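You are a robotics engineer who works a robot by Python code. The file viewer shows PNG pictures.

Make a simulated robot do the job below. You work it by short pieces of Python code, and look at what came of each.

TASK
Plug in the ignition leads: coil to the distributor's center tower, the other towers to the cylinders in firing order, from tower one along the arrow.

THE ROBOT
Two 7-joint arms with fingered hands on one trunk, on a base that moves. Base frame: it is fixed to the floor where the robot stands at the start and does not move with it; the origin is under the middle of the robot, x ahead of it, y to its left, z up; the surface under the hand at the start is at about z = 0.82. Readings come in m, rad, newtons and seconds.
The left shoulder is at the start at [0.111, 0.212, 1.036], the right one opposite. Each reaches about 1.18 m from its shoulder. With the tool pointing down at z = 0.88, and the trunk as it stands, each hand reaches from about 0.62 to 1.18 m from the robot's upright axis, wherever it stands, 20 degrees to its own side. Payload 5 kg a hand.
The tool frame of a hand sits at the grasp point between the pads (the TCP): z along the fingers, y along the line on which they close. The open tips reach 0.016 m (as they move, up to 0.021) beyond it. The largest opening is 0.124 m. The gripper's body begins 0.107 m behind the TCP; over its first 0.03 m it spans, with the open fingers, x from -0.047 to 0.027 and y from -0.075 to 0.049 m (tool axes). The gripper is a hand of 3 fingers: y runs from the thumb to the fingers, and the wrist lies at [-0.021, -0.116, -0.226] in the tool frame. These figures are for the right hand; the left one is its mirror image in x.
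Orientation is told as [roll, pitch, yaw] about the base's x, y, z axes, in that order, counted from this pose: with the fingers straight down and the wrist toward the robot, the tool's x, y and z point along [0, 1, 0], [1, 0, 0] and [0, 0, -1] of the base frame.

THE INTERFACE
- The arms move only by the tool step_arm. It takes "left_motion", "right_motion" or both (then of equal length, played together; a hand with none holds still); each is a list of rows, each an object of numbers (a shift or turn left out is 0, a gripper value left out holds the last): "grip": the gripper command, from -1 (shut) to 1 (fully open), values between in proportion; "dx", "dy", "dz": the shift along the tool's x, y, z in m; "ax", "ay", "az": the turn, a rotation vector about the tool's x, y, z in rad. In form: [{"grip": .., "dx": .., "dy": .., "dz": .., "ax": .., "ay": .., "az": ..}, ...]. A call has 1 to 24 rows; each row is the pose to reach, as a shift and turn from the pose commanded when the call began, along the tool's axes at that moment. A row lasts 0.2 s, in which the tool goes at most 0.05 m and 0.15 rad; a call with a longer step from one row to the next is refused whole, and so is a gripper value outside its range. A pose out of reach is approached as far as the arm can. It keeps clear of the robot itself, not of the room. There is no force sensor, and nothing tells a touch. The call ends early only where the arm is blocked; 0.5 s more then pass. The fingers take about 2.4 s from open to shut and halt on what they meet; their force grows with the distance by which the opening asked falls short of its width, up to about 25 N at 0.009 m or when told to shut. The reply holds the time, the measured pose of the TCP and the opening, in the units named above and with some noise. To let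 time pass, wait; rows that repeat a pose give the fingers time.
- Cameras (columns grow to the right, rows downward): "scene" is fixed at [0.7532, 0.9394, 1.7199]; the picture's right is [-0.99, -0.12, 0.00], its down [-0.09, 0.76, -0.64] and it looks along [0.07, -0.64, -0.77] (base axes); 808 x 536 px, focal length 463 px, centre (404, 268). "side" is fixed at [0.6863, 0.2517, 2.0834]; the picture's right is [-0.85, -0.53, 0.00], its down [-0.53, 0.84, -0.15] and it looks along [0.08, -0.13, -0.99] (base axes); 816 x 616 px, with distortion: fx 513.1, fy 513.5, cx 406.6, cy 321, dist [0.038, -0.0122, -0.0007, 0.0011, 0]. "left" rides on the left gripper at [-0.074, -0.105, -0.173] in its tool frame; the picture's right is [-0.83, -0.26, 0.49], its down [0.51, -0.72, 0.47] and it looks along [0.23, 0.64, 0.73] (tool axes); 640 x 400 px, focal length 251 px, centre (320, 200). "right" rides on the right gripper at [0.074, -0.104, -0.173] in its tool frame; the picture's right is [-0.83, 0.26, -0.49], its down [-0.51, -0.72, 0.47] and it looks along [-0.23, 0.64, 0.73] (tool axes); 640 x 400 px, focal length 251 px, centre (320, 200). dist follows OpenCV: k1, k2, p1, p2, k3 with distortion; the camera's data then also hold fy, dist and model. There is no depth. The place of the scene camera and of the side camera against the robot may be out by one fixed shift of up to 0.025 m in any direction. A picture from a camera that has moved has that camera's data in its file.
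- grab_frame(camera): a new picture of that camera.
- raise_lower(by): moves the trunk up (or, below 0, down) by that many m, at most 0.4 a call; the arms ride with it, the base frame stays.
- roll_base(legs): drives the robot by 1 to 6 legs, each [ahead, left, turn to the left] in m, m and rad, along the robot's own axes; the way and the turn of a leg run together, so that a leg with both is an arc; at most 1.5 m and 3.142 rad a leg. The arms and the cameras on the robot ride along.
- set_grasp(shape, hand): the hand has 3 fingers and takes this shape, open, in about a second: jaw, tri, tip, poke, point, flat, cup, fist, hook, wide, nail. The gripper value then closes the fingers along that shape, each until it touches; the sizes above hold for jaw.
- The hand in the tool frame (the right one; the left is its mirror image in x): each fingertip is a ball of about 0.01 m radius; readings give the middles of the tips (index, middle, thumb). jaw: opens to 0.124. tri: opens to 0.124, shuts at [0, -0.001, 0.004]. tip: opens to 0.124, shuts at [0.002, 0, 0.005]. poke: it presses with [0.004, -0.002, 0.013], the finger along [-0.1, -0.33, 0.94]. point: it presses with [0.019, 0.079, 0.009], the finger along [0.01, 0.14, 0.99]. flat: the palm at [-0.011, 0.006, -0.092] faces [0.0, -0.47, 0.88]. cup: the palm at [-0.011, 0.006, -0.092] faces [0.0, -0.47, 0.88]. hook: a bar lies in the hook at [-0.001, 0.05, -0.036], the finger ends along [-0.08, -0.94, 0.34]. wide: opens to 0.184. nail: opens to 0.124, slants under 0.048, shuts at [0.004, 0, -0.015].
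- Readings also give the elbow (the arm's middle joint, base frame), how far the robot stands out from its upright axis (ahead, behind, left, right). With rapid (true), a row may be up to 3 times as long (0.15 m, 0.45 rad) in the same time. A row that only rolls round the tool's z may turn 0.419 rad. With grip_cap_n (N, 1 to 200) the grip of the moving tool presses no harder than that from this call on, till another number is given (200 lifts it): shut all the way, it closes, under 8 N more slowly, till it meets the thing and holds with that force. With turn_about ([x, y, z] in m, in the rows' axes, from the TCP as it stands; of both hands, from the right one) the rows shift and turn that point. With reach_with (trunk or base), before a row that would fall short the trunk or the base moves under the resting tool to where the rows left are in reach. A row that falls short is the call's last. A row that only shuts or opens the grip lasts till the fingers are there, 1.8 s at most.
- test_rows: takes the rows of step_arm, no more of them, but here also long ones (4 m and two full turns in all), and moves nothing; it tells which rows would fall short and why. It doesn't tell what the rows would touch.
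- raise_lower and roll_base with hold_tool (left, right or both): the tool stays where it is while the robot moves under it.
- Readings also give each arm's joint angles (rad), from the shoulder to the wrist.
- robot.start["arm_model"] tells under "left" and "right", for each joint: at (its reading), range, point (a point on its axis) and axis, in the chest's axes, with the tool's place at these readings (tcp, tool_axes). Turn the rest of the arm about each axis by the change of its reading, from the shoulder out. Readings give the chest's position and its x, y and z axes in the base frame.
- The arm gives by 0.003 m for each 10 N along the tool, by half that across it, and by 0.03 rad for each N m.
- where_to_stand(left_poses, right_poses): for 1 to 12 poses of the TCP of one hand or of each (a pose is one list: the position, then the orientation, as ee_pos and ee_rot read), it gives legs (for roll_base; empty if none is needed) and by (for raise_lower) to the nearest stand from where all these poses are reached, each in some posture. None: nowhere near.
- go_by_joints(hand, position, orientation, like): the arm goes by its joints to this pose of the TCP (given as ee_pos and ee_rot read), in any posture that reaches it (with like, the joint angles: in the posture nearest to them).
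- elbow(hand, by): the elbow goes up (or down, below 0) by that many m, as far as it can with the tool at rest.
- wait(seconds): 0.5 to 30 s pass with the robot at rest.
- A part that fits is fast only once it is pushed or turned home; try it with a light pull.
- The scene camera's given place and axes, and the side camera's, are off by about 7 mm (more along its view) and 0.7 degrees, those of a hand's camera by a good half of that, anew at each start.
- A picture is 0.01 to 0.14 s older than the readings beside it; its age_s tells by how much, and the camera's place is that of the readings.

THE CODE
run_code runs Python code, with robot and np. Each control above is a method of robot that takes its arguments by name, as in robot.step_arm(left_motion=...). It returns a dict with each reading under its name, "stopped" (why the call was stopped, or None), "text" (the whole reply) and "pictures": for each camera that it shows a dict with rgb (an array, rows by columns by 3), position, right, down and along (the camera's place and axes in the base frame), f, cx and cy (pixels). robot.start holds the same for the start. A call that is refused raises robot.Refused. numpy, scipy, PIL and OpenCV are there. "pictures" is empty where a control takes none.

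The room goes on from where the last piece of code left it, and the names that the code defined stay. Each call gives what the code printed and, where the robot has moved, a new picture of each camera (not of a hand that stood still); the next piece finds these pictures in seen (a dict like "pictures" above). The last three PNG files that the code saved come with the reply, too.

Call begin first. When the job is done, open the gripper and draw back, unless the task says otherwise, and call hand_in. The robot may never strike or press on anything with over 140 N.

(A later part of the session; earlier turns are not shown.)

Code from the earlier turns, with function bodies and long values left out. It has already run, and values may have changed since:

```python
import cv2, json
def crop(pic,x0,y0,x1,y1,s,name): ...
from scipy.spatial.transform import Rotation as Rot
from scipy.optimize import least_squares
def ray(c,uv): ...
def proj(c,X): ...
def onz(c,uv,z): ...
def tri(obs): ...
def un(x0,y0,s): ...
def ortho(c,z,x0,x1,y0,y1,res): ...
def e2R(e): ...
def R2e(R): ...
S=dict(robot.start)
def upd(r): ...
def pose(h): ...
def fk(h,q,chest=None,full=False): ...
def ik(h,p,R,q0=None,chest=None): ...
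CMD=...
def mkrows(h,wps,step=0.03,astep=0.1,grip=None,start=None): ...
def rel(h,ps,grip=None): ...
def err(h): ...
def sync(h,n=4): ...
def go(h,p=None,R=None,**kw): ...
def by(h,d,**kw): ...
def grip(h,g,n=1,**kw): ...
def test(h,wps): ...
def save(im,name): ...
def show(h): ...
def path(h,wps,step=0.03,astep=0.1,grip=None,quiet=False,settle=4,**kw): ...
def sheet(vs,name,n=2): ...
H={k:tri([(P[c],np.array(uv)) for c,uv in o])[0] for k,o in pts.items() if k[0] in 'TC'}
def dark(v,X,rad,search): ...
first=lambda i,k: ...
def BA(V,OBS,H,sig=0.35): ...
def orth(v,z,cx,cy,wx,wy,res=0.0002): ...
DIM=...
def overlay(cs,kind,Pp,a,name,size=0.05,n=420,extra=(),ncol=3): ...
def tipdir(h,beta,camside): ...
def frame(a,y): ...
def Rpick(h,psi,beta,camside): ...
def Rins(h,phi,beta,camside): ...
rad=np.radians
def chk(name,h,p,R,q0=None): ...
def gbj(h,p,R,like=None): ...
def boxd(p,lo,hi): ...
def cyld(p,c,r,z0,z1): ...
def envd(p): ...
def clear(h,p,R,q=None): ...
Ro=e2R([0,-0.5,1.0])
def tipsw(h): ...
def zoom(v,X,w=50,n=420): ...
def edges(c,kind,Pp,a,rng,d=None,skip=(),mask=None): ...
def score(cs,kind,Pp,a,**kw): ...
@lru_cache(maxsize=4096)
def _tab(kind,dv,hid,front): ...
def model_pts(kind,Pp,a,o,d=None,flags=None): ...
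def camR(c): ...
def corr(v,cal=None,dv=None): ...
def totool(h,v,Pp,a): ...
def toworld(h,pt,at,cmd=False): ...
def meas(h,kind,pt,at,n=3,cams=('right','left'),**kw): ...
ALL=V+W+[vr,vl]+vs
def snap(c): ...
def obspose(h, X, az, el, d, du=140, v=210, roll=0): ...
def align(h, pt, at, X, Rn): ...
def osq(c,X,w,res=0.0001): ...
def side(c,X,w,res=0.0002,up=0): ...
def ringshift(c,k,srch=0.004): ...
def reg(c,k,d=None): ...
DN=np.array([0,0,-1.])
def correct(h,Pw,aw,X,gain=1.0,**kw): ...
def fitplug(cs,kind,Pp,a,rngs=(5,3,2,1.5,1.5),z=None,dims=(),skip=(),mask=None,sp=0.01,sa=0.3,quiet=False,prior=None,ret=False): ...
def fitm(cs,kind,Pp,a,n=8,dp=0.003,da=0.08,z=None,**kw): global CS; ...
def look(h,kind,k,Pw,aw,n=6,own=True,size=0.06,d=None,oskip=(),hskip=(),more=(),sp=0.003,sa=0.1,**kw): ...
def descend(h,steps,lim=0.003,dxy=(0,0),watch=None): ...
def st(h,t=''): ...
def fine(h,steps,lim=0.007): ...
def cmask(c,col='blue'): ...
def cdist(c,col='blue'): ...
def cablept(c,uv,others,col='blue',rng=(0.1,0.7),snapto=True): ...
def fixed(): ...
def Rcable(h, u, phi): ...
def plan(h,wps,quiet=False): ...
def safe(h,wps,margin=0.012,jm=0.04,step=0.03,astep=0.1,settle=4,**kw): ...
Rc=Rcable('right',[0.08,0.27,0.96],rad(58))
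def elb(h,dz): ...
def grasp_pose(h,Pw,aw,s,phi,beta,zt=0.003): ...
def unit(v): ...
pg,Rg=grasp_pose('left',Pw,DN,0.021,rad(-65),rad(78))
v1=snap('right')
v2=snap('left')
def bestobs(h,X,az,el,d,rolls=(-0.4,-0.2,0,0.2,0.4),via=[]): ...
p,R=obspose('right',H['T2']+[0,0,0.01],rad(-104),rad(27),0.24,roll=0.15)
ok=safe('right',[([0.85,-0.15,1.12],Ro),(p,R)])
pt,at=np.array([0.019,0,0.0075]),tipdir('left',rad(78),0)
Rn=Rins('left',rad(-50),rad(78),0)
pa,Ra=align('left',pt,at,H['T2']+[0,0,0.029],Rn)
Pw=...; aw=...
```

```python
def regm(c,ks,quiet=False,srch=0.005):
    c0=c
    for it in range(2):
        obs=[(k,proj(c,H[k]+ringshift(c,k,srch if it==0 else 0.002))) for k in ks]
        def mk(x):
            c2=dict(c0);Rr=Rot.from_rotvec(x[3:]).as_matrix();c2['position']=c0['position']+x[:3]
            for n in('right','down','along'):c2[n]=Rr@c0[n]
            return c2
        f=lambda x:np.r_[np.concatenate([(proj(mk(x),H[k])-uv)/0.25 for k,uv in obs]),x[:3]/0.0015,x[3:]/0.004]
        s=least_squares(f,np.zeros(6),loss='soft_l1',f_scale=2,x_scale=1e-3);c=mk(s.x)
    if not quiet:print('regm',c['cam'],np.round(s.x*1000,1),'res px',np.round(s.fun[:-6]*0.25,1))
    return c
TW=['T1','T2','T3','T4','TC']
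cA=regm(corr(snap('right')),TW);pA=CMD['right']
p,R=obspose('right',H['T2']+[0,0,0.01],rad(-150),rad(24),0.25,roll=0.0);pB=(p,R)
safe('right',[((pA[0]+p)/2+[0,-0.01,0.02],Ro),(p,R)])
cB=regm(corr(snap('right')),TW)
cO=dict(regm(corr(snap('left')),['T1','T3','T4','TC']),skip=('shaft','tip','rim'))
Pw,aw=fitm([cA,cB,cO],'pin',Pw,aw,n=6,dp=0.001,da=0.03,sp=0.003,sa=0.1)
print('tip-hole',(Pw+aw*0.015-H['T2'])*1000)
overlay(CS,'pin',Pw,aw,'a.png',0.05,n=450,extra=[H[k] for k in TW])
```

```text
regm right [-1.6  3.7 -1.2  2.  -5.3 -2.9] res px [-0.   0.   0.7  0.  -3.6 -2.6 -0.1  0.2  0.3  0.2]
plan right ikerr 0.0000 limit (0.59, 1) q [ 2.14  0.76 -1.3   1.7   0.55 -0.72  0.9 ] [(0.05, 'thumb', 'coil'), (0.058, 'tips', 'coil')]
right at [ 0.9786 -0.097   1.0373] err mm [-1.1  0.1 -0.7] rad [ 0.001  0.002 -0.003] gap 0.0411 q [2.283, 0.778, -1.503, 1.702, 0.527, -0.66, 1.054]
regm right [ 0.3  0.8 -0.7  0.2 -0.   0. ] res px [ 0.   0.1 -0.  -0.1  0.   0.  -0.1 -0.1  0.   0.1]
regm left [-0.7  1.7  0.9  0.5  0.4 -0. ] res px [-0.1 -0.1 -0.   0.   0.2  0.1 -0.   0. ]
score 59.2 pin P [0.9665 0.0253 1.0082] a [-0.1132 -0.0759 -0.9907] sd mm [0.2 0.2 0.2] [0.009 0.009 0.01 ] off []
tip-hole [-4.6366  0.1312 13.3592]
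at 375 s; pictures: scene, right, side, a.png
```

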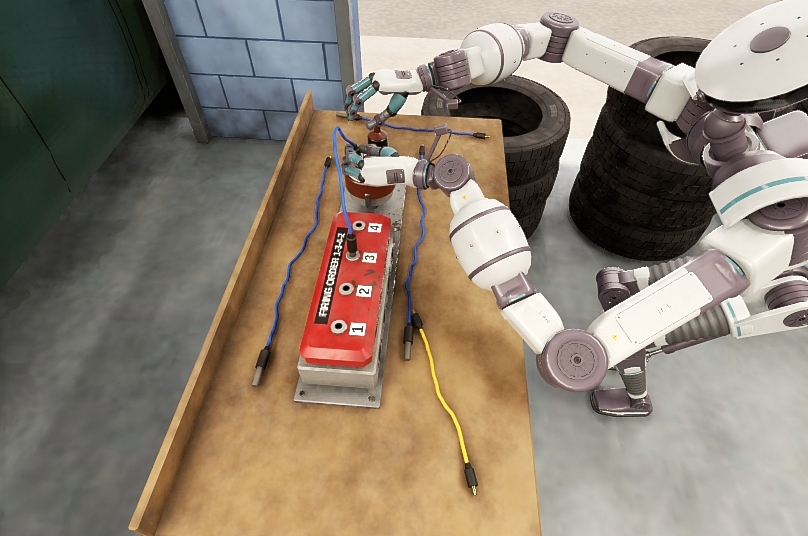

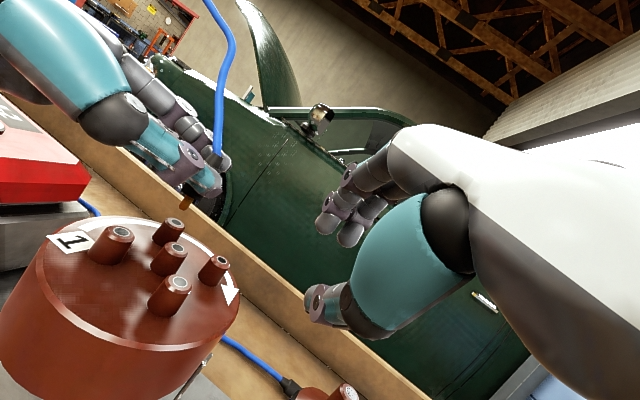

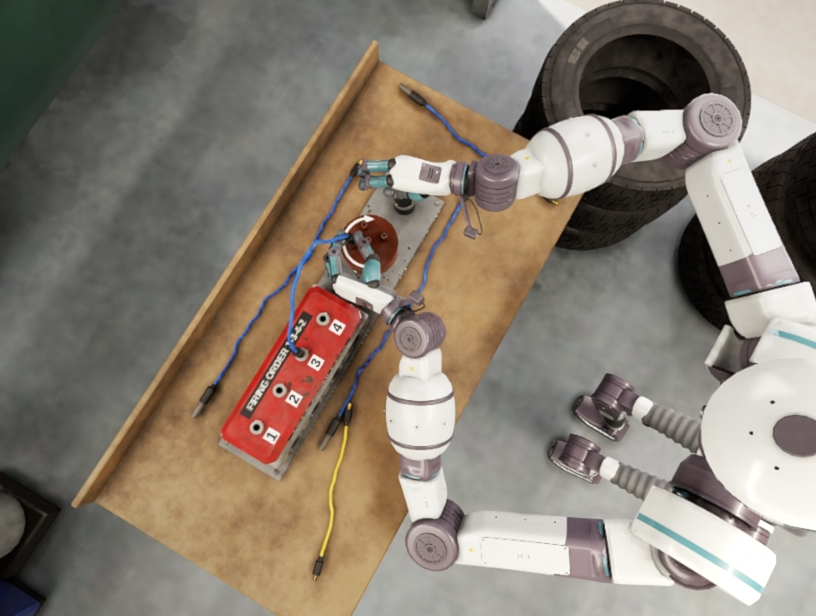

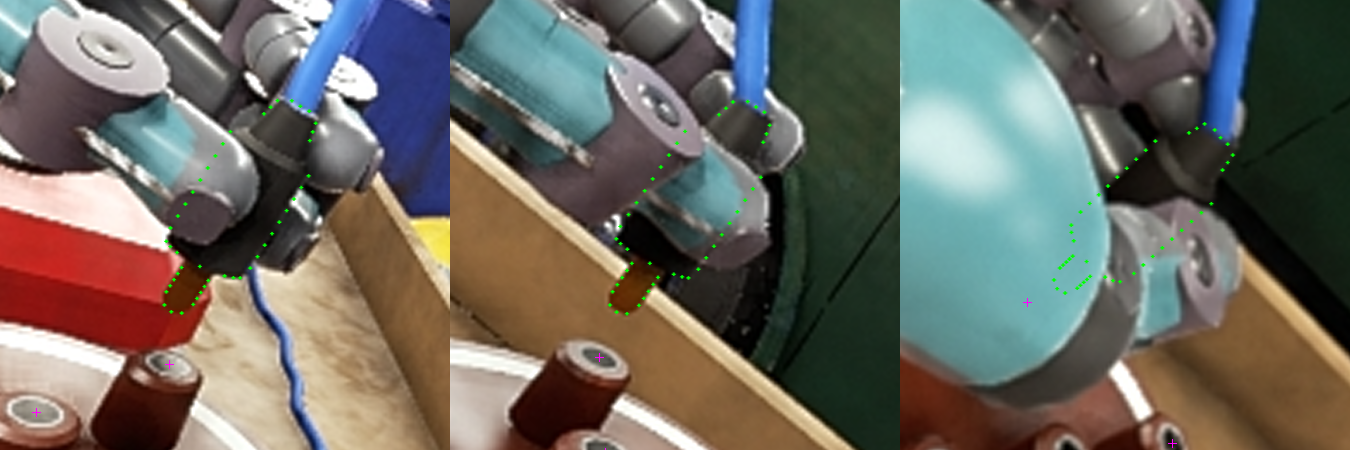

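```python
def servo(h,kind,k,Pw,aw,okeys,hkeys=None,n=4,more=(),oskip=(),hskip=('shaft','tip','rim'),size=0.045):
    o='right' if h=='left' else 'left'
    cs=[dict(regm(corr(snap(o)),okeys),skip=oskip)]+list(more)
    c=corr(snap(h));cs.append(dict(regm(c,hkeys),skip=hskip,free=0.0005) if hkeys else dict(c,skip=hskip,free=0.0015))
    Pw,aw=fitm(cs,kind,Pw,aw,n=n,dp=0.001,da=0.02,sp=0.002,sa=0.03)
    print('tip-hole mm',np.round((Pw+aw*DIM[kind]['ls']-H[k])*1000,1),'tool',*[np.round(x,4) for x in(pose(h)[1].T@(Pw-pose(h)[0]),pose(h)[1].T@aw)])
    overlay(CS,kind,Pw,aw,'a.png',size,n=420,extra=[H[k]]);return Pw,aw
elb('left',0.04)
Pw,aw=correct('left',Pw,aw,H['T2']+[0,0,0.020])
Pw,aw=servo('left','pin','T2',Pw,aw,TW,['T1','T3','T4','TC'])
print(clear('left',*pose('left'),S['left_joint angles'])[:4])
```

```text
elbow None [0.4891, 0.4705, 0.9289] [1.859, 0.639, -1.086, 1.778, 0.22, -0.927, 2.491] [ 0.4  0.6 -0.5]
left at [0.9671 0.0227 1.0196] err mm [-0.7 -1.  -1.3] rad [-0.    -0.003 -0.003] gap 0.0126 q [1.829, 0.637, -1.108, 1.78, 0.052, -0.883, 2.501]
regm right [-0.1  1.  -0.8 -0.5 -0.9 -0.8] res px [-0.1  0.2  0.2 -0.1 -0.   0.1 -0.1 -0.2  0.1 -0. ]
regm left [ 0.5  2.3 -0.2  0.7  2.5 -0.9] res px [-0.2  0.  -0.   1.3  0.2 -0.2 -0.  -0.3]
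score 37.1 pin P [0.969  0.0233 0.9994] a [ 0.0025  0.0056 -1.    ] sd mm [0.7 0.4 0.4] [0.016 0.011 0.01 ] off [[0.1, 0.1, 0.3]]
tip-hole mm [-0.4 -0.6  4.4] tool [ 0.0198 -0.001   0.0046] [ 0.9734 -0.1321  0.1873]
[(0.024, 'tips', 'towers'), (0.026, 'thumb', 'towers'), (0.035, 'forearm', 'table'), (0.038, 'fingers', 'towers')]
at 378 s; pictures: scene, left, side, a.png
```

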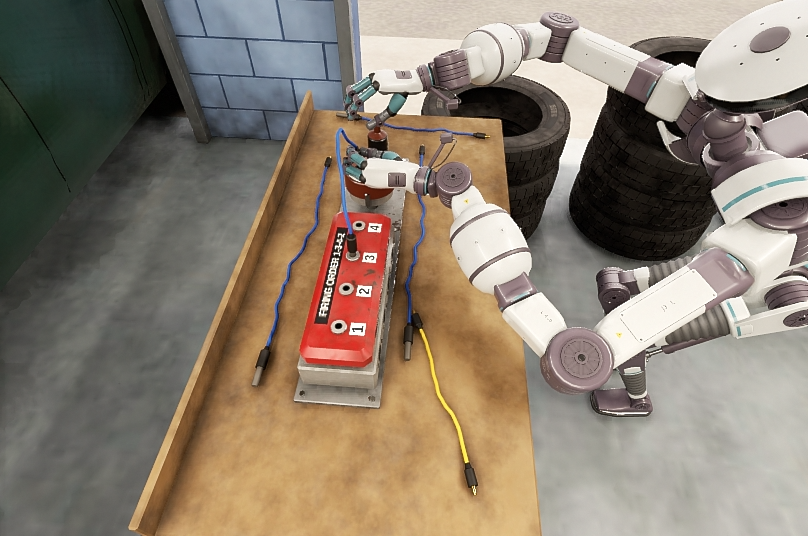

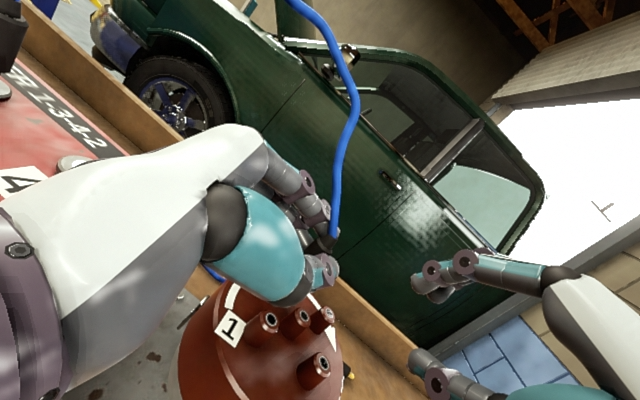

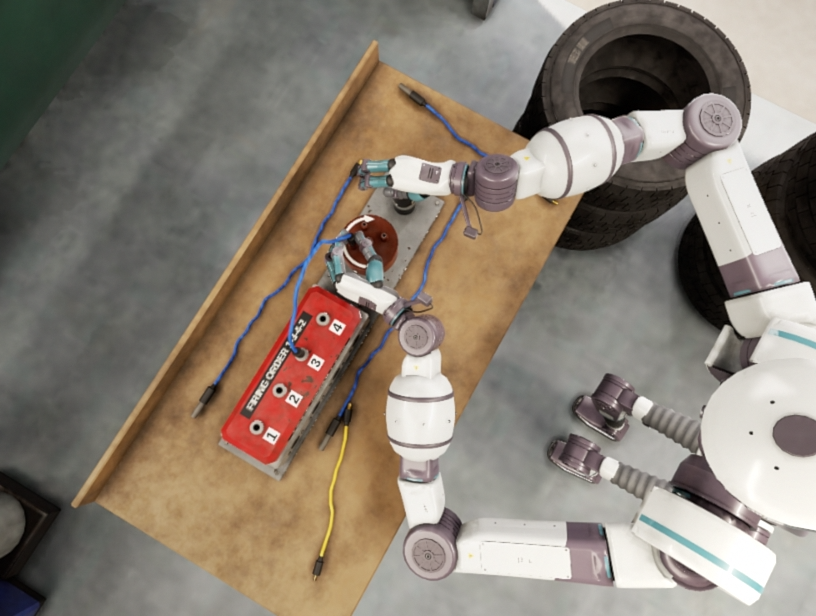

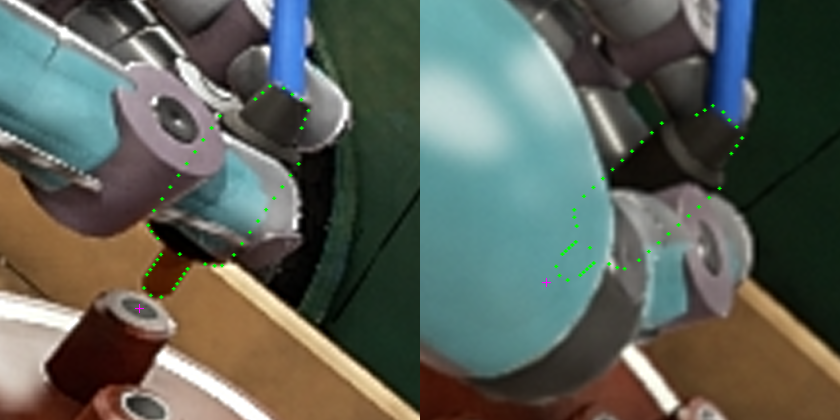

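```python
upd(robot.step_arm(left_motion=[{'grip':-1}]*2,grip_cap_n=25))
descend('left',[0.002]*13,lim=0.0052,dxy=(0.0003,0.0005),watch=H['T2']+[0,0,0.012])
```

```text
z 1.0195 err [-0.2 -0.6  0.6] [-0.001 -0.003 -0.004] gap 0.0117 [-11.4  13.   -0.3]
  z 1.0167 err [-0.7 -1.  -0.2] [-0.001 -0.003 -0.004] gap 0.0117 [-11.4  13.   -0.3]
  z 1.0149 err [-0.1 -0.5 -0. ] [-0.001 -0.003 -0.004] gap 0.0117 [-11.4  13.   -0.3]
  z 1.0135 err [0.6 0.1 0.6] [-0.    -0.003 -0.005] gap 0.0117 [-11.4  13.   -0.3]
  z 1.0106 err [-1.4  0.3 -0.3] [ 0.002 -0.002 -0.002] gap 0.0121 [-13.5  13.   -0.3]
  z 1.0113 err [ 0.5 -0.3  2.4] [ 0.002 -0.002 -0.002] gap 0.0121 [-13.3  13.   -0.3]
  z 1.0090 err [-0.2  0.3  2.1] [ 0.001 -0.004 -0.002] gap 0.0121 [-13.3  13.   -0.3]
  z 1.0072 err [-0.3  0.2  2.3] [ 0.001 -0.004 -0.002] gap 0.0121 [-13.3  13.   -0.3]
  z 1.0063 err [-0.1 -0.6  3.4] [-0.002 -0.005 -0.005] gap 0.012 [-13.3  13.   -0.3]
  z 1.0053 err [-0.4  0.2  4.4] [-0.002 -0.007 -0.005] gap 0.012 [-13.3  13.   -0.3]
  z 1.0047 err [-0.2  0.9  5.8] [-0.001 -0.01  -0.004] gap 0.012 [-13.3  13.   -1.3]
at 388 s; pictures: scene, left, side, b.png
```

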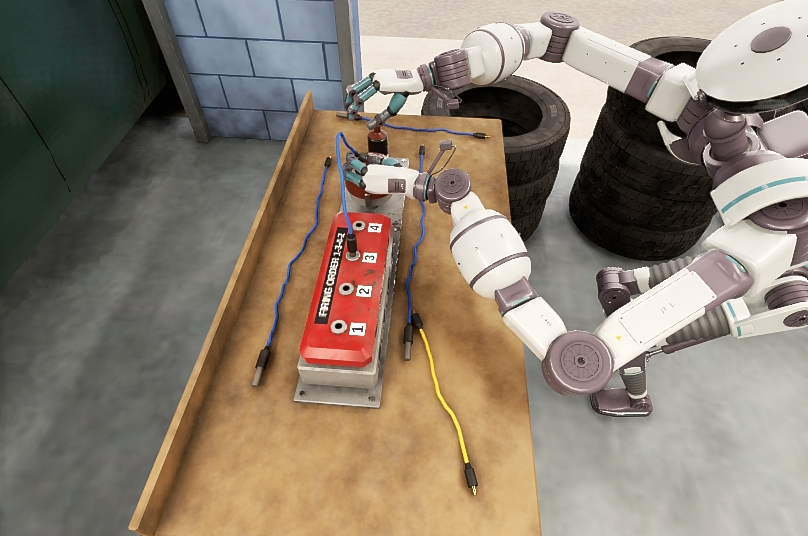

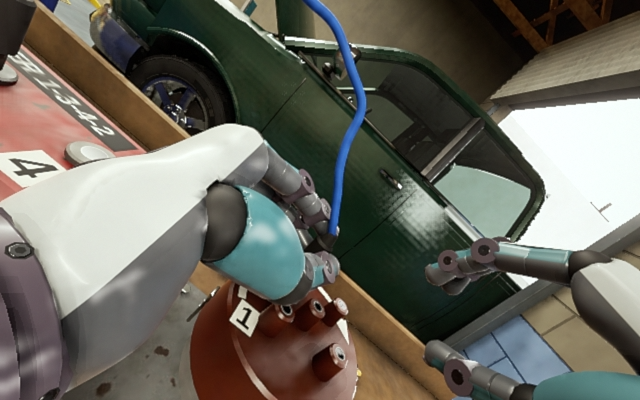

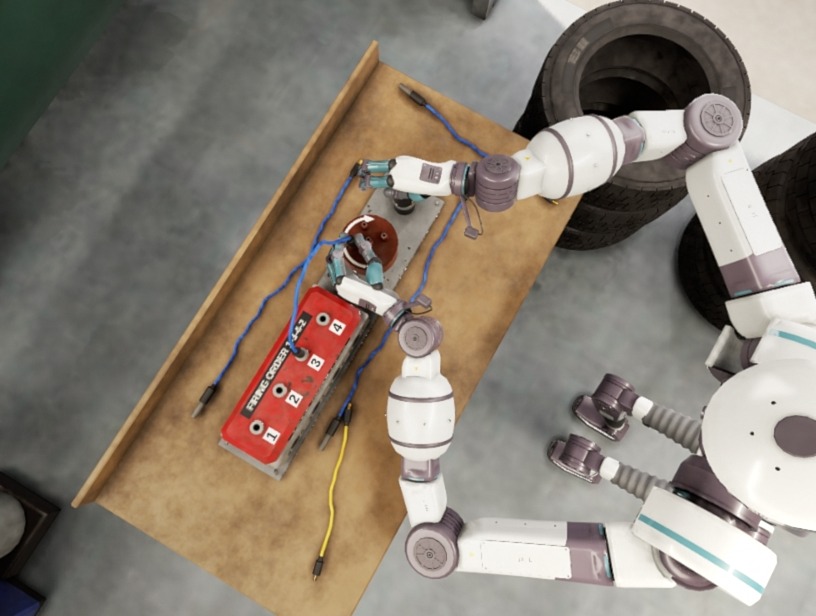

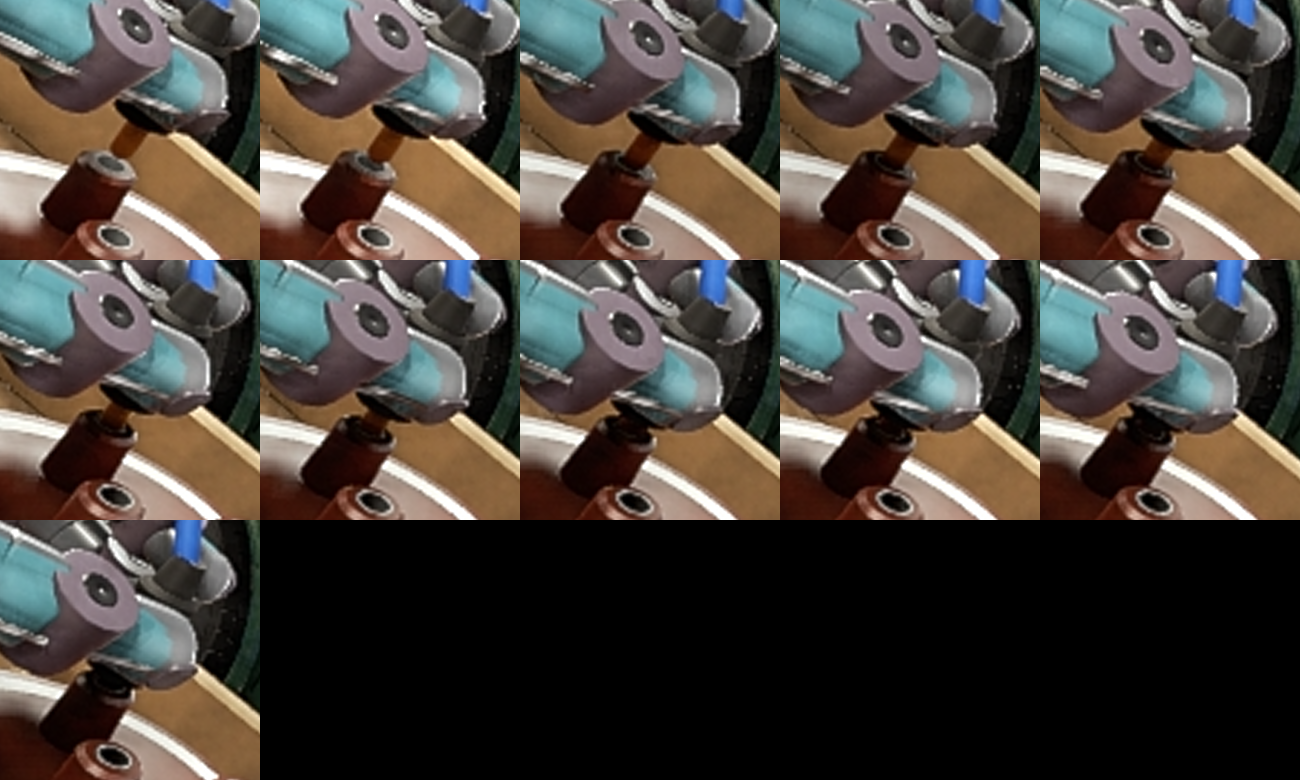

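```python
fine('left',[0.0015,-0.004,-0.003,-0.0015,-0.001],lim=1)
fine('left',[0.0025],lim=1)
grip('left',-0.5,3)
by('left',CMD['left'][1]@np.array([0,0,-0.06]),step=0.012)
cs=[regm(corr(snap('right')),['T1','T3','T4','TC']),dict(corr(snap('left')),free=0.0015)]
Pw,aw=fitm(cs,'pin',H['T2']+[0,0,0.003],DN,n=4,dp=0.001,skip=('tip','shaft'),sp=0.002);print(Pw-H['T2'])
overlay(CS,'pin',Pw,aw,'a.png',0.05,n=450,extra=[H['T2']])
```

```text
cmd 0.9974 z 1.0043 fk 1.0031 [-0.3  1.1  6.9] [ 0.001 -0.01  -0.003]
cmd 1.0014 z 1.0046 fk 1.0034 [-0.5  1.   3.2] [-0.    -0.007 -0.006]
cmd 1.0044 z 1.0050 fk 1.0059 [-0.4  1.   0.6] [ 0.001 -0.004 -0.003]
cmd 1.0059 z 1.0049 fk 1.0062 [ 0.1  0.8 -1. ] [ 0.001 -0.001 -0.004]
cmd 1.0069 z 1.0062 fk 1.0086 [ 0.3 -1.  -0.7] [ 0.001 -0.001 -0.004]
cmd 1.0044 z 1.0059 fk 1.0072 [ 0.4 -0.9  1.5] [ 0.002 -0.005 -0.006]
left gap 0.0309 [[-0.0115, 0.025, 0.0051], [0.0125, 0.0242, 0.0052], [0.0005, -0.027, 0.0039]] None
left at [0.9285 0.0692 1.0155] err mm [-0.5  0.9 -0.4] rad [ 0.001 -0.002 -0.003] gap 0.0308 q [1.775, 0.757, -1.072, 1.908, 0.068, -0.885, 2.505]
regm right [-5.5 -2.1  6.6  0.8  9.2 -0.2] res px [-2.5 -1.6 -0.3  0.4  0.5 -0.2  0.8  1.1]
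score 34.4 pin P [0.9682 0.0248 0.9874] a [-0.046  -0.0663 -0.9967] sd mm [1.  0.6 0.6] [0.032 0.017 0.01 ] off [[1.0, 1.6, 1.7]]
[-0.0012  0.0008  0.0074]
at 396 s; pictures: scene, left, side, a.png
```

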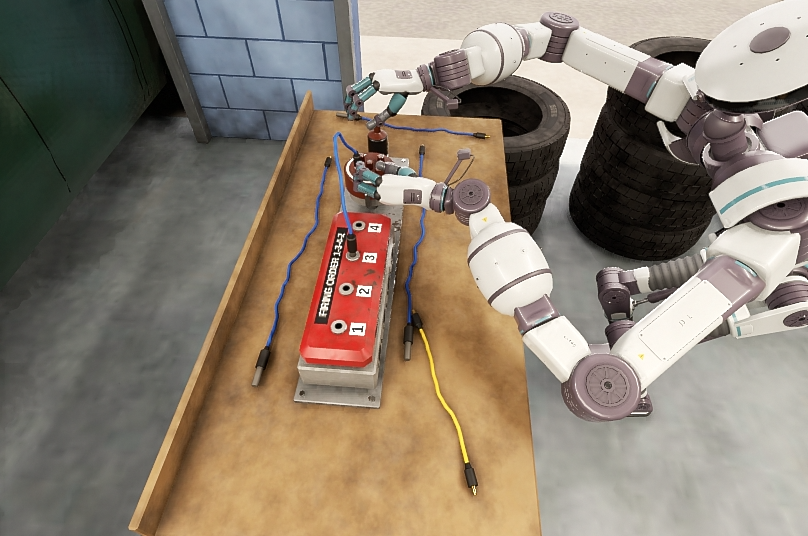

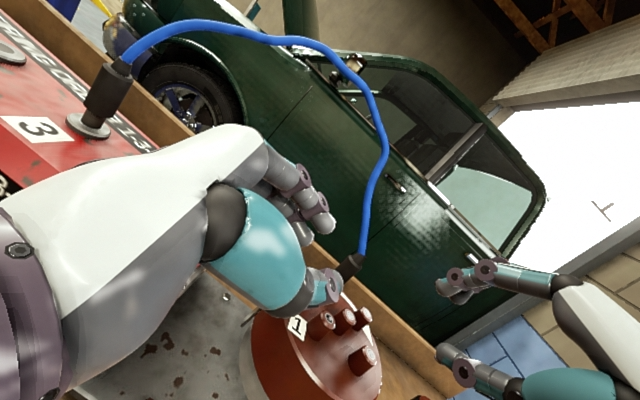

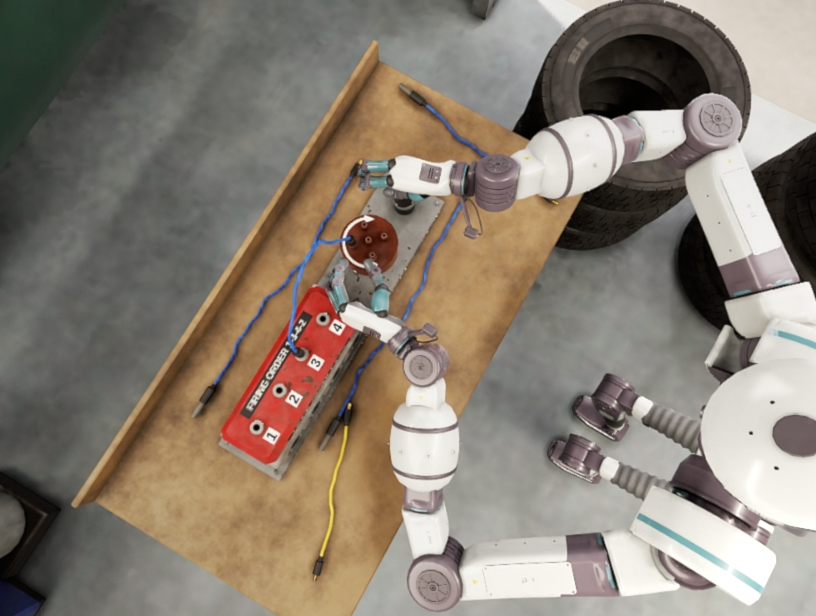

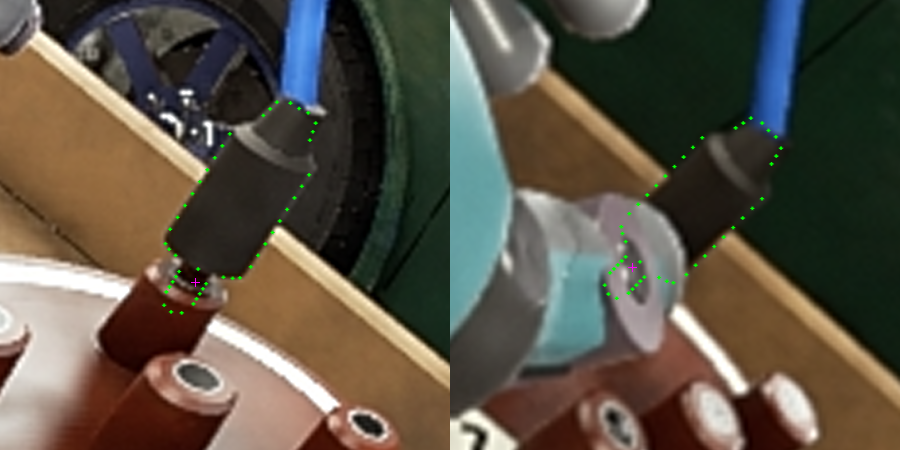

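```python
def same(c,v):
    c=dict(c);c['rgb']=v['rgb'];c['_f']=None;return c
vr=snap('right')
old=[v for v in ALL if v['cam']=='right'][-6:]
def height(c,kind,k,z0=0.004,plot=None):
    best=None
    for z in np.arange(z0-0.006,z0+0.0061,0.002):
        p,a=fitplug([c],kind,H[k]+[0,0,z],DN,rngs=(3,2,1.5),skip=('tip','shaft'),sp=0.0008,sa=0.03,quiet=True,prior=(H[k]+[0,0,z],DN));s=score([c],kind,p,a,skip=('tip','shaft'))
        if best is None or s>best[0]:best=(s,p,a)
    s,p,a=best
    for i in range(3):p,a=fitplug([c],kind,p,a,rngs=(1.5,),skip=('tip','shaft'),sp=0.0003,sa=0.03,quiet=True,prior=(np.r_[H[k][:2],p[2]],DN))
    print(k,'face mm',np.round((p-H[k])*1000,1),'a',np.round(a,3),'score %.0f'%s);return p,a
c=same(cB,vr);Pw,aw=height(c,'pin','T2')
pushed=[v for v in ALL if v['cam']=='right'][-3]
save(np.hstack([side(same(cB,v),H['T2'],0.03,0.00012,0.015) for v in(pushed,vr)]),'a.png')
```

```text
T2 face mm [ 0.1 -0.1  6.3] a [ 0.005 -0.008 -1.   ] score 23
at 396 s; pictures: a.png
```

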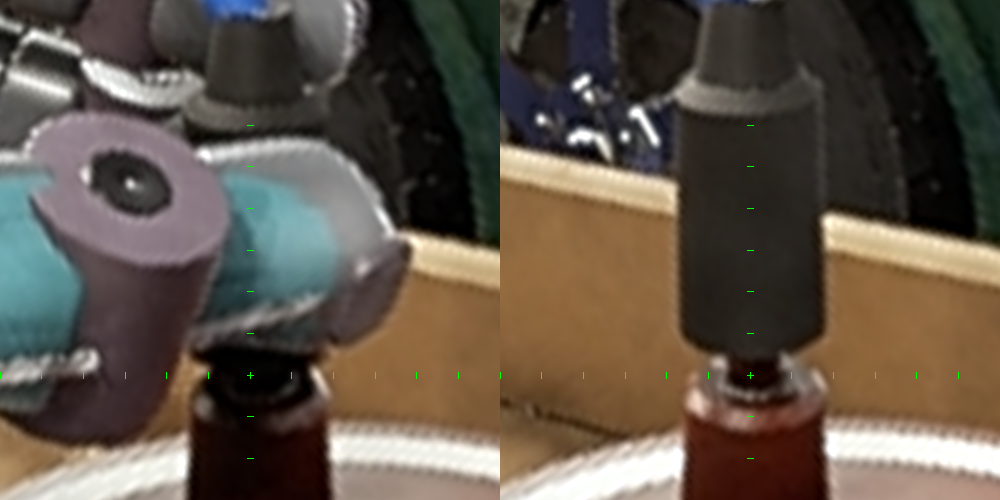

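```python
def rect(c,X,w=0.012,z0=0.0,z1=0.05,res=0.0001):
    t=c['position']-X;t[2]=0;t=unit(t);n=np.cross([0,0,1.],t)
    U,Z=np.meshgrid(np.arange(-w,w,res),np.arange(z1,z0,-res))
    uv=proj(c,X+U.reshape(-1,1)*n+Z.reshape(-1,1)*np.array([0,0,1.])).reshape(U.shape+(2,)).astype(np.float32)
    return cv2.remap(c['rgb'],uv[...,0],uv[...,1],cv2.INTER_CUBIC)
def topz(c,X,zr=(0.035,0.085),col='blue'):
    # height of the cable/plug boundary on the plug's axis
    im=rect(c,X,0.0022,zr[0],zr[1]).astype(float).mean(1)
    s=im[:,2]-im[:,0] if col=='blue' else im[:,1]-im[:,2]
    top=np.percentile(s,90);thr=0.45*top
    idx=np.nonzero(s>thr)[0];j=idx[0]
    while j+1<len(s) and s[j+1]>thr:j+=1
    return (zr[1]-j*0.0001)*1000
print([round(topz(same(cB,v),H['T2'],(0.03,0.062)),1) for v in ALL if v['cam']=='right'][-14:])
def push(h,k,c,steps,lim=0.007,zr=(0.03,0.062),col='blue'):
    o='right' if h=='left' else 'left'
    for s in steps:
        by(h,[0,0,-s],quiet=True,settle=3);e=err(h);v=snap(o)
        print('cmd %.4f z %.4f'%(CMD[h][0][2],pose(h)[0][2]),np.round(e[0]*1000,1),np.round(e[1],3),'top %.1f'%topz(same(c,v),H[k],zr,col),'gap',S[h+'_finger_gap'])
        if e[0][2]>lim:break
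by('left',CMD['left'][1]@np.array([0,0,0.06])+[0,0,0.002],step=0.012)
grip('left',-1,3,grip_cap_n=8);grip('left',-1,2,grip_cap_n=25)
push('left','T2',cB,[0]+[0.0015]*9,lim=0.0085)
```

```text
Traceback (most recent call last):
  File "code66", line 15, in <module>
    print([round(topz(same(cB,v),H['T2'],(0.03,0.062)),1) for v in ALL if v['cam']=='right'][-14:])
                 ~~~~^^^^^^^^^^^^^^^^^^^^^^^^^^^^^^^^^
  File "code66", line 12, in topz
    idx=np.nonzero(s>thr)[0];j=idx[0]
                               ~~~^^^
IndexError: index 0 is out of bounds for axis 0 with size 0
at 396 s; pictures: none, as the robot has not moved
```

```python
def topz(c,X,zr=(0.035,0.085),col='blue'):
    im=rect(c,X,0.0022,zr[0],zr[1]).astype(float).mean(1)
    s=im[:,2]-im[:,0] if col=='blue' else im[:,1]-im[:,2]
    top=np.percentile(s,90);thr=0.45*top
    idx=np.nonzero(s>max(thr,10))[0]
    if len(idx)==0:return float('nan')
    j=idx[0]
    while j+1<len(s) and s[j+1]>thr:j+=1
    return (zr[1]-j*0.0001)*1000
print([round(topz(same(cB,v),H['T2'],(0.03,0.062)),1) for v in ALL if v['cam']=='right'][-14:])
def push(h,k,c,steps,lim=0.007,zr=(0.03,0.062),col='blue'):
    o='right' if h=='left' else 'left'
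    for s in steps:
        by(h,[0,0,-s],quiet=True,settle=3);e=err(h);v=snap(o)
        print('cmd %.4f z %.4f'%(CMD[h][0][2],pose(h)[0][2]),np.round(e[0]*1000,1),np.round(e[1],3),'top %.1f'%topz(same(c,v),H[k],zr,col),'gap',S[h+'_finger_gap'])
        if e[0][2]>lim:break
by('left',CMD['left'][1]@np.array([0,0,0.06])+[0,0,0.002],step=0.012)
grip('left',-1,3,grip_cap_n=8);grip('left',-1,2,grip_cap_n=25)
push('left','T2',cB,[0]+[0.0015]*9,lim=0.0085)
```

```text
[np.float64(58.0), np.float64(56.8), np.float64(55.2), np.float64(53.0), np.float64(51.9), np.float64(50.0), np.float64(48.8), np.float64(47.7), np.float64(45.2), np.float64(44.9), np.float64(43.9), np.float64(43.0), np.float64(45.3), np.float64(45.4)]
left at [0.9679 0.0261 1.0066] err mm [-0.2  1.9  0.2] rad [-0.    -0.003 -0.005] gap 0.0308 q [1.792, 0.635, -1.093, 1.778, 0.026, -0.869, 2.499]
left gap 0.0117 [[-0.0124, 0.0144, 0.0057], [0.0118, 0.0144, 0.0049], [0.0002, -0.0176, 0.0029]] None
left gap 0.0104 [[-0.012, 0.0144, 0.0047], [0.0124, 0.0142, 0.0053], [0.0004, -0.0165, 0.003]] None
cmd 1.0064 z 1.0071 [-0.   1.9  0.7] [-0.    -0.003 -0.003] top 44.1 gap 0.0104
cmd 1.0049 z 1.0069 [-0.  2.  2.] [-0.002 -0.004 -0.004] top 43.9 gap 0.0103
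cmd 1.0034 z 1.0064 [-0.1  1.8  3. ] [ 0.    -0.006 -0.005] top 43.5 gap 0.0108
cmd 1.0019 z 1.0061 [-0.1  1.6  4.2] [ 0.    -0.006 -0.005] top 43.0 gap 0.0108
cmd 1.0004 z 1.0056 [-1.6  1.2  5.2] [ 0.    -0.006 -0.005] top 43.0 gap 0.0107
cmd 0.9989 z 1.0055 [0.1 0.1 6.6] [-0.001 -0.008 -0.003] top 42.4 gap 0.0094
cmd 0.9974 z 1.0041 [-0.7  2.   6.7] [-0.001 -0.008 -0.003] top 41.6 gap 0.0093
cmd 0.9959 z 1.0031 [-1.4 -0.2  7.2] [-0.002 -0.01  -0.   ] top 41.2 gap 0.0095
cmd 0.9944 z 0.9994 [0.2 0.4 5. ] [ 0.002 -0.009 -0.002] top 37.9 gap 0.0095
cmd 0.9929 z 0.9990 [0.4 2.1 6.1] [-0.001 -0.008 -0.005] top 37.6 gap 0.0099
at 410 s; pictures: scene, left, side
```

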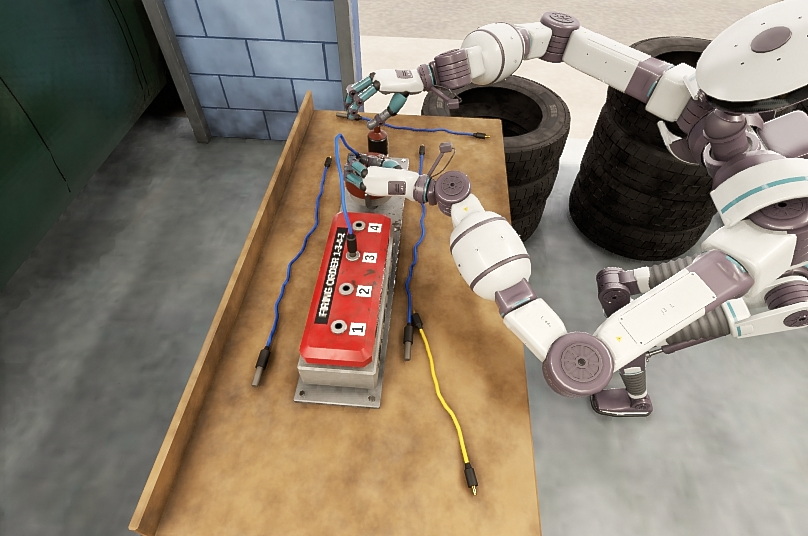

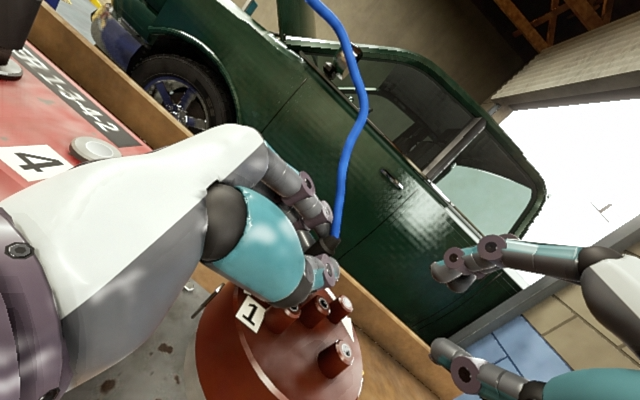

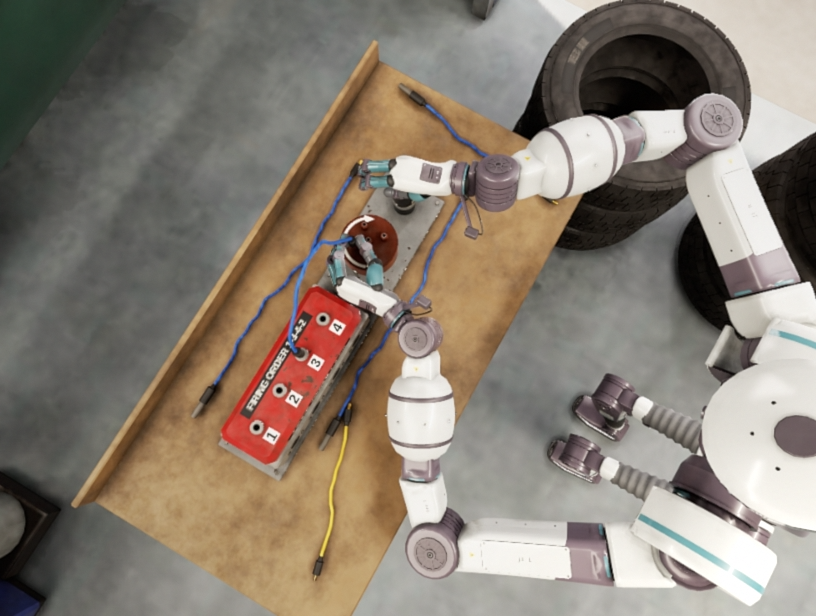

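```python
push('left','T2',cB,[0.0015,0.001,-0.004,-0.004,-0.0015,-0.001,-0.001,0.0025],lim=1)
grip('left',-0.5,3)
by('left',CMD['left'][1]@np.array([0,0,-0.06]),step=0.012)
vr=snap('right');c=same(cB,vr);print(topz(c,H['T2'],(0.03,0.062)));Pw,aw=height(c,'pin','T2',0.001)
save(side(c,H['T2'],0.03,0.00012,0.015),'a.png')
```

```text
cmd 0.9914 z 0.9987 [0.5 2.2 7.3] [-0.    -0.011 -0.002] top 37.3 gap 0.01
cmd 0.9904 z 0.9983 [0.8 1.7 7.9] [-0.004 -0.012 -0.003] top 37.4 gap 0.01
cmd 0.9944 z 0.9987 [1.2 1.7 4.3] [-0.001 -0.009 -0.004] top 37.4 gap 0.01
cmd 0.9984 z 0.9992 [-0.1  0.9  0.8] [ 0.001 -0.003 -0.002] top 37.8 gap 0.01
cmd 0.9999 z 0.9995 [-0.   0.7 -0.4] [ 0.001 -0.001 -0.002] top 38.0 gap 0.0099
cmd 1.0009 z 0.9995 [ 0.3  0.9 -1.4] [ 0.     0.001 -0.003] top 38.2 gap 0.01
cmd 1.0019 z 0.9998 [ 0.3  0.5 -2.1] [ 0.004 -0.001 -0.004] top 38.4 gap 0.0103
cmd 0.9994 z 0.9998 [0.5 0.5 0.4] [ 0.    -0.001 -0.002] top 38.2 gap 0.0103
left gap 0.0331 [[-0.0116, 0.0253, 0.0047], [0.0123, 0.0261, 0.0047], [0.0002, -0.026, 0.0032]] None
left at [0.9284 0.0691 1.012 ] err mm [-0.6  0.8  1.1] rad [-0.001 -0.003 -0.004] gap 0.0331 q [1.763, 0.756, -1.07, 1.908, 0.056, -0.881, 2.508]
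38.3
T2 face mm [ 0.2 -0.4 -0.4] a [-0.009  0.038 -0.999] score 26
at 420 s; pictures: scene, left, side, a.png
```

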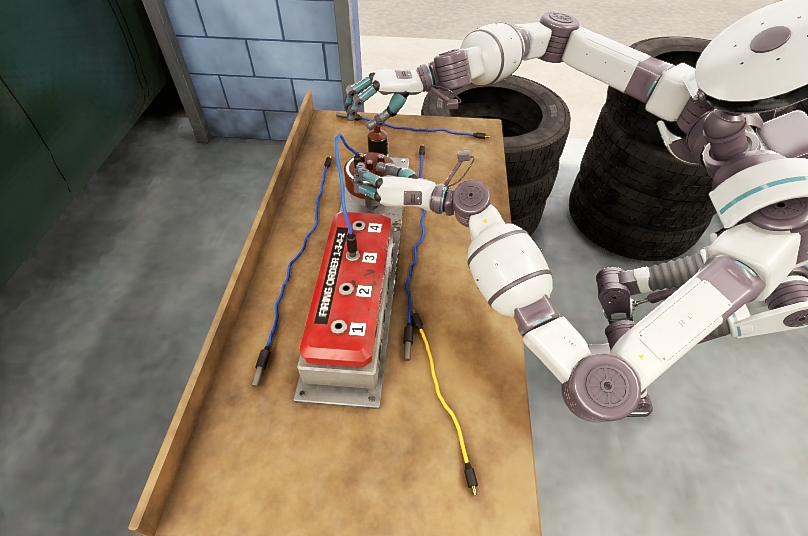

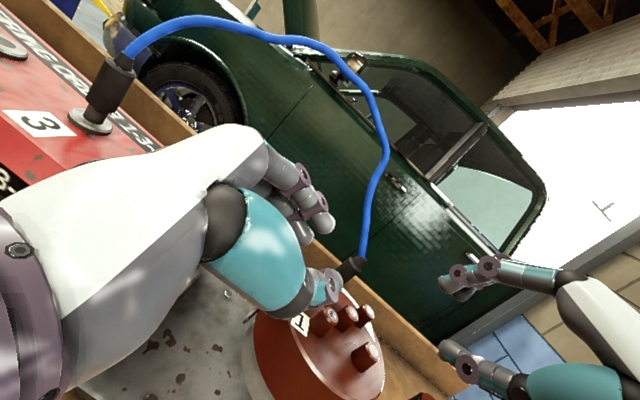

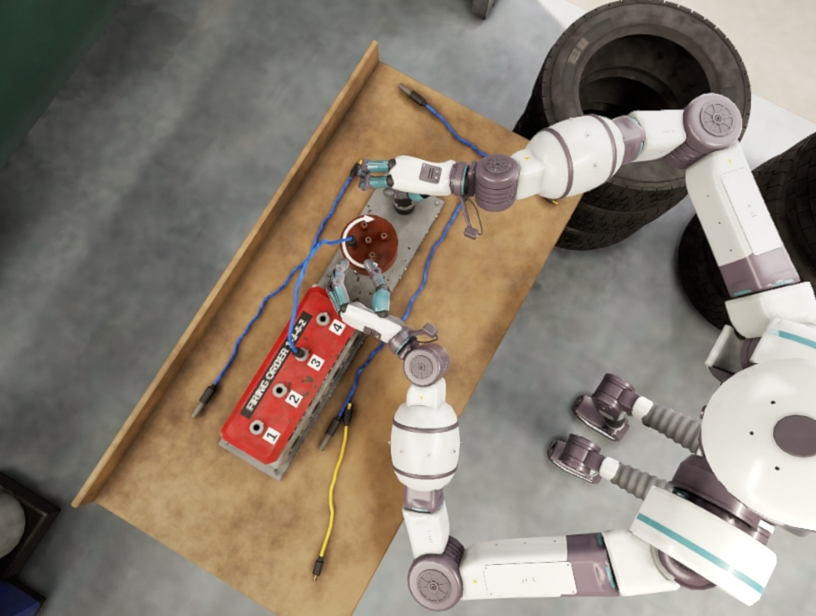

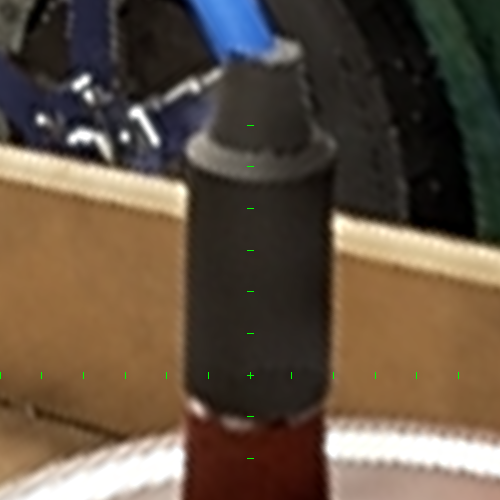

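```python
vl=snap('left');cl=corr(vl);F=fixed()
OBST={}
pl=[cablept(cl,uv,F,rng=(0.12,0.4)) for uv in[(364,245),(370,200),(383,150),(368,100),(335,60),(290,42),(240,30),(190,22),(150,38)]]
print(pl)
OBST['C']=np.array([H['T2']]+[p for p,s in pl]+[H['C3']+[0,0,0.06],H['C3']])
_envd=envd
def segd(p,L):
    a=L[:-1];d=L[1:]-a;t=np.clip(((p-a)*d).sum(1)/(d*d).sum(1),0,1);return np.linalg.norm(a+t[:,None]*d-p,axis=1).min()
IGN=set()
def envd(p):
    return min([_envd(p)]+[(segd(p,L)-0.006,'cable'+k) for k,L in OBST.items() if k not in IGN])
via=[(np.array([0.85,-0.1,1.12]),CMD['right'][1])]
for az,el,d in((-135,25,0.36),(-150,25,0.33)):bestobs('right',H['C3']+[0,0,0.03],az,el,d,rolls=(0,0.5),via=via)
```

```text
[(array([0.9693, 0.031 , 1.0292]), -4.7), (array([0.9786, 0.0584, 1.0637]), -2.3), (array([0.9889, 0.0795, 1.1081]), -4.9), (array([0.9861, 0.1229, 1.1298]), -4.8), (array([0.9767, 0.1671, 1.1317]), -5.6), (array([0.9659, 0.2033, 1.1154]), -5.2), (array([0.9546, 0.2345, 1.0947]), -4.8), (array([0.9474, 0.2651, 1.072 ]), -6.4), (array([0.9409, 0.2801, 1.0417]), -4.2)]
-135 0 [0.906 0.104 1.08 ] [-0.1  -0.71  0.68] plan right ikerr 0.0000 limit (0.49, 4) q [ 2.36  0.56 -1.5   1.73  0.65 -0.67  1.01] [(0.045, 'fingers', 'cableC'), (0.062, 'tips', 'cableC')]
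-135 0.5 [0.888 0.089 1.03 ] [ 0.42 -0.54  0.16] plan right ikerr 0.0000 limit (0.49, 4) q [ 2.23  0.59 -1.4   1.8   0.64 -0.85  1.41] [(0.043, 'fingers', 'cableC'), (0.059, 'knuckle', 'cableC')]
-150 0 [0.883 0.131 1.068] [-0.1  -0.71  0.42] plan right ikerr 0.0000 limit (0.49, 4) q [ 2.34  0.45 -1.49  1.82  0.43 -1.08  1.26] [(0.061, 'fingers', 'cableC'), (0.066, 'tips', 'coil')]
-150 0.5 [0.861 0.122 1.017] [ 0.42 -0.54 -0.11] plan right ikerr 0.0000 limit (0.49, 4) q [ 2.21  0.46 -1.41  1.88  0.43 -1.25  1.67] [(0.049, 'tips', 'engine'), (0.068, 'thumb', 'coil')]
at 420 s; pictures: none, as the robot has not moved
```

```python
pg,Rg=grasp_pose('left',H['C3']+[0,0,0.0166],DN,0.030,rad(-30),rad(75),zt=0.003)
grip('left',-0.35,2)
ok=safe('left',[([0.84,0.14,1.04],CMD['left'][1]),([0.83,0.3,1.04],Rg),(pg-Rg[:,2]*0.06,Rg)])
p,R=obspose('right',H['C3']+[0,0,0.03],rad(-130),rad(22),0.35,roll=0.1)
ok=ok and safe('right',[([0.88,-0.07,1.1],CMD['right'][1]),(p,R)])
cR=regm(corr(snap('right')),['C2','C4']);cL=regm(corr(snap('left')),['C4'])
Pw,aw=fitm([cR,dict(cL,free=0.001)],'boot',H['C3']+[0,0,0.0166],DN,n=4,dp=0.001,skip=('tip',),sp=0.002);print(Pw-H['C3'],topz(cR,H['C3']))
overlay(CS,'boot',Pw,aw,'a.png',0.06,n=450,extra=[H['C3'],H['C4'],H['C2']])
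```

```text
left gap 0.0405 [[-0.0124, 0.0291, 0.0051], [0.0119, 0.0293, 0.0046], [0.0002, -0.0307, 0.0033]] None
plan left ikerr 0.0000 limit (0.32, 4) q [ 1.72  1.13 -0.97  2.05  0.25 -1.07  2.61] [(0.039, 'tips', 'cableC'), (0.048, 'fingers', 'engine')]
left at [0.8822 0.3166 1.0184] err mm [ 0.1 -1.9  0.4] rad [-0.004 -0.006 -0.005] gap 0.0406 q [1.742, 1.131, -0.993, 2.054, 0.246, -1.061, 2.62]
plan right ikerr 0.0000 limit (0.56, 4) q [ 2.3   0.58 -1.49  1.68  0.65 -0.53  1.03] [(0.027, 'fingers', 'cableC'), (0.042, 'tips', 'cableC')]
right at [0.9238 0.1033 1.0582] err mm [-0.1  2.1 -0.2] rad [ 0.003  0.005 -0.002] gap 0.0411 q [2.283, 0.569, -1.477, 1.681, 0.646, -0.541, 1.03]
regm right [ 0.5  0.9  0.3 -2.7 -1.1  1.8] res px [-0.   0.1  0.  -0.1]
regm left [ 0.4  1.3 -0.1  1.7 -0.3  2.5] res px [-0. -0.]
score 56.7 boot P [0.9346 0.2881 0.9708] a [ 0.0172  0.0339 -0.9993] sd mm [0.7 0.8 0.5] [0.012 0.01  0.01 ] off [[-0.1, 0.4, -0.1]]
[-0.0003  0.0001  0.0157] 64.30000000000001
at 429 s; pictures: scene, right, left, side, a.png
```

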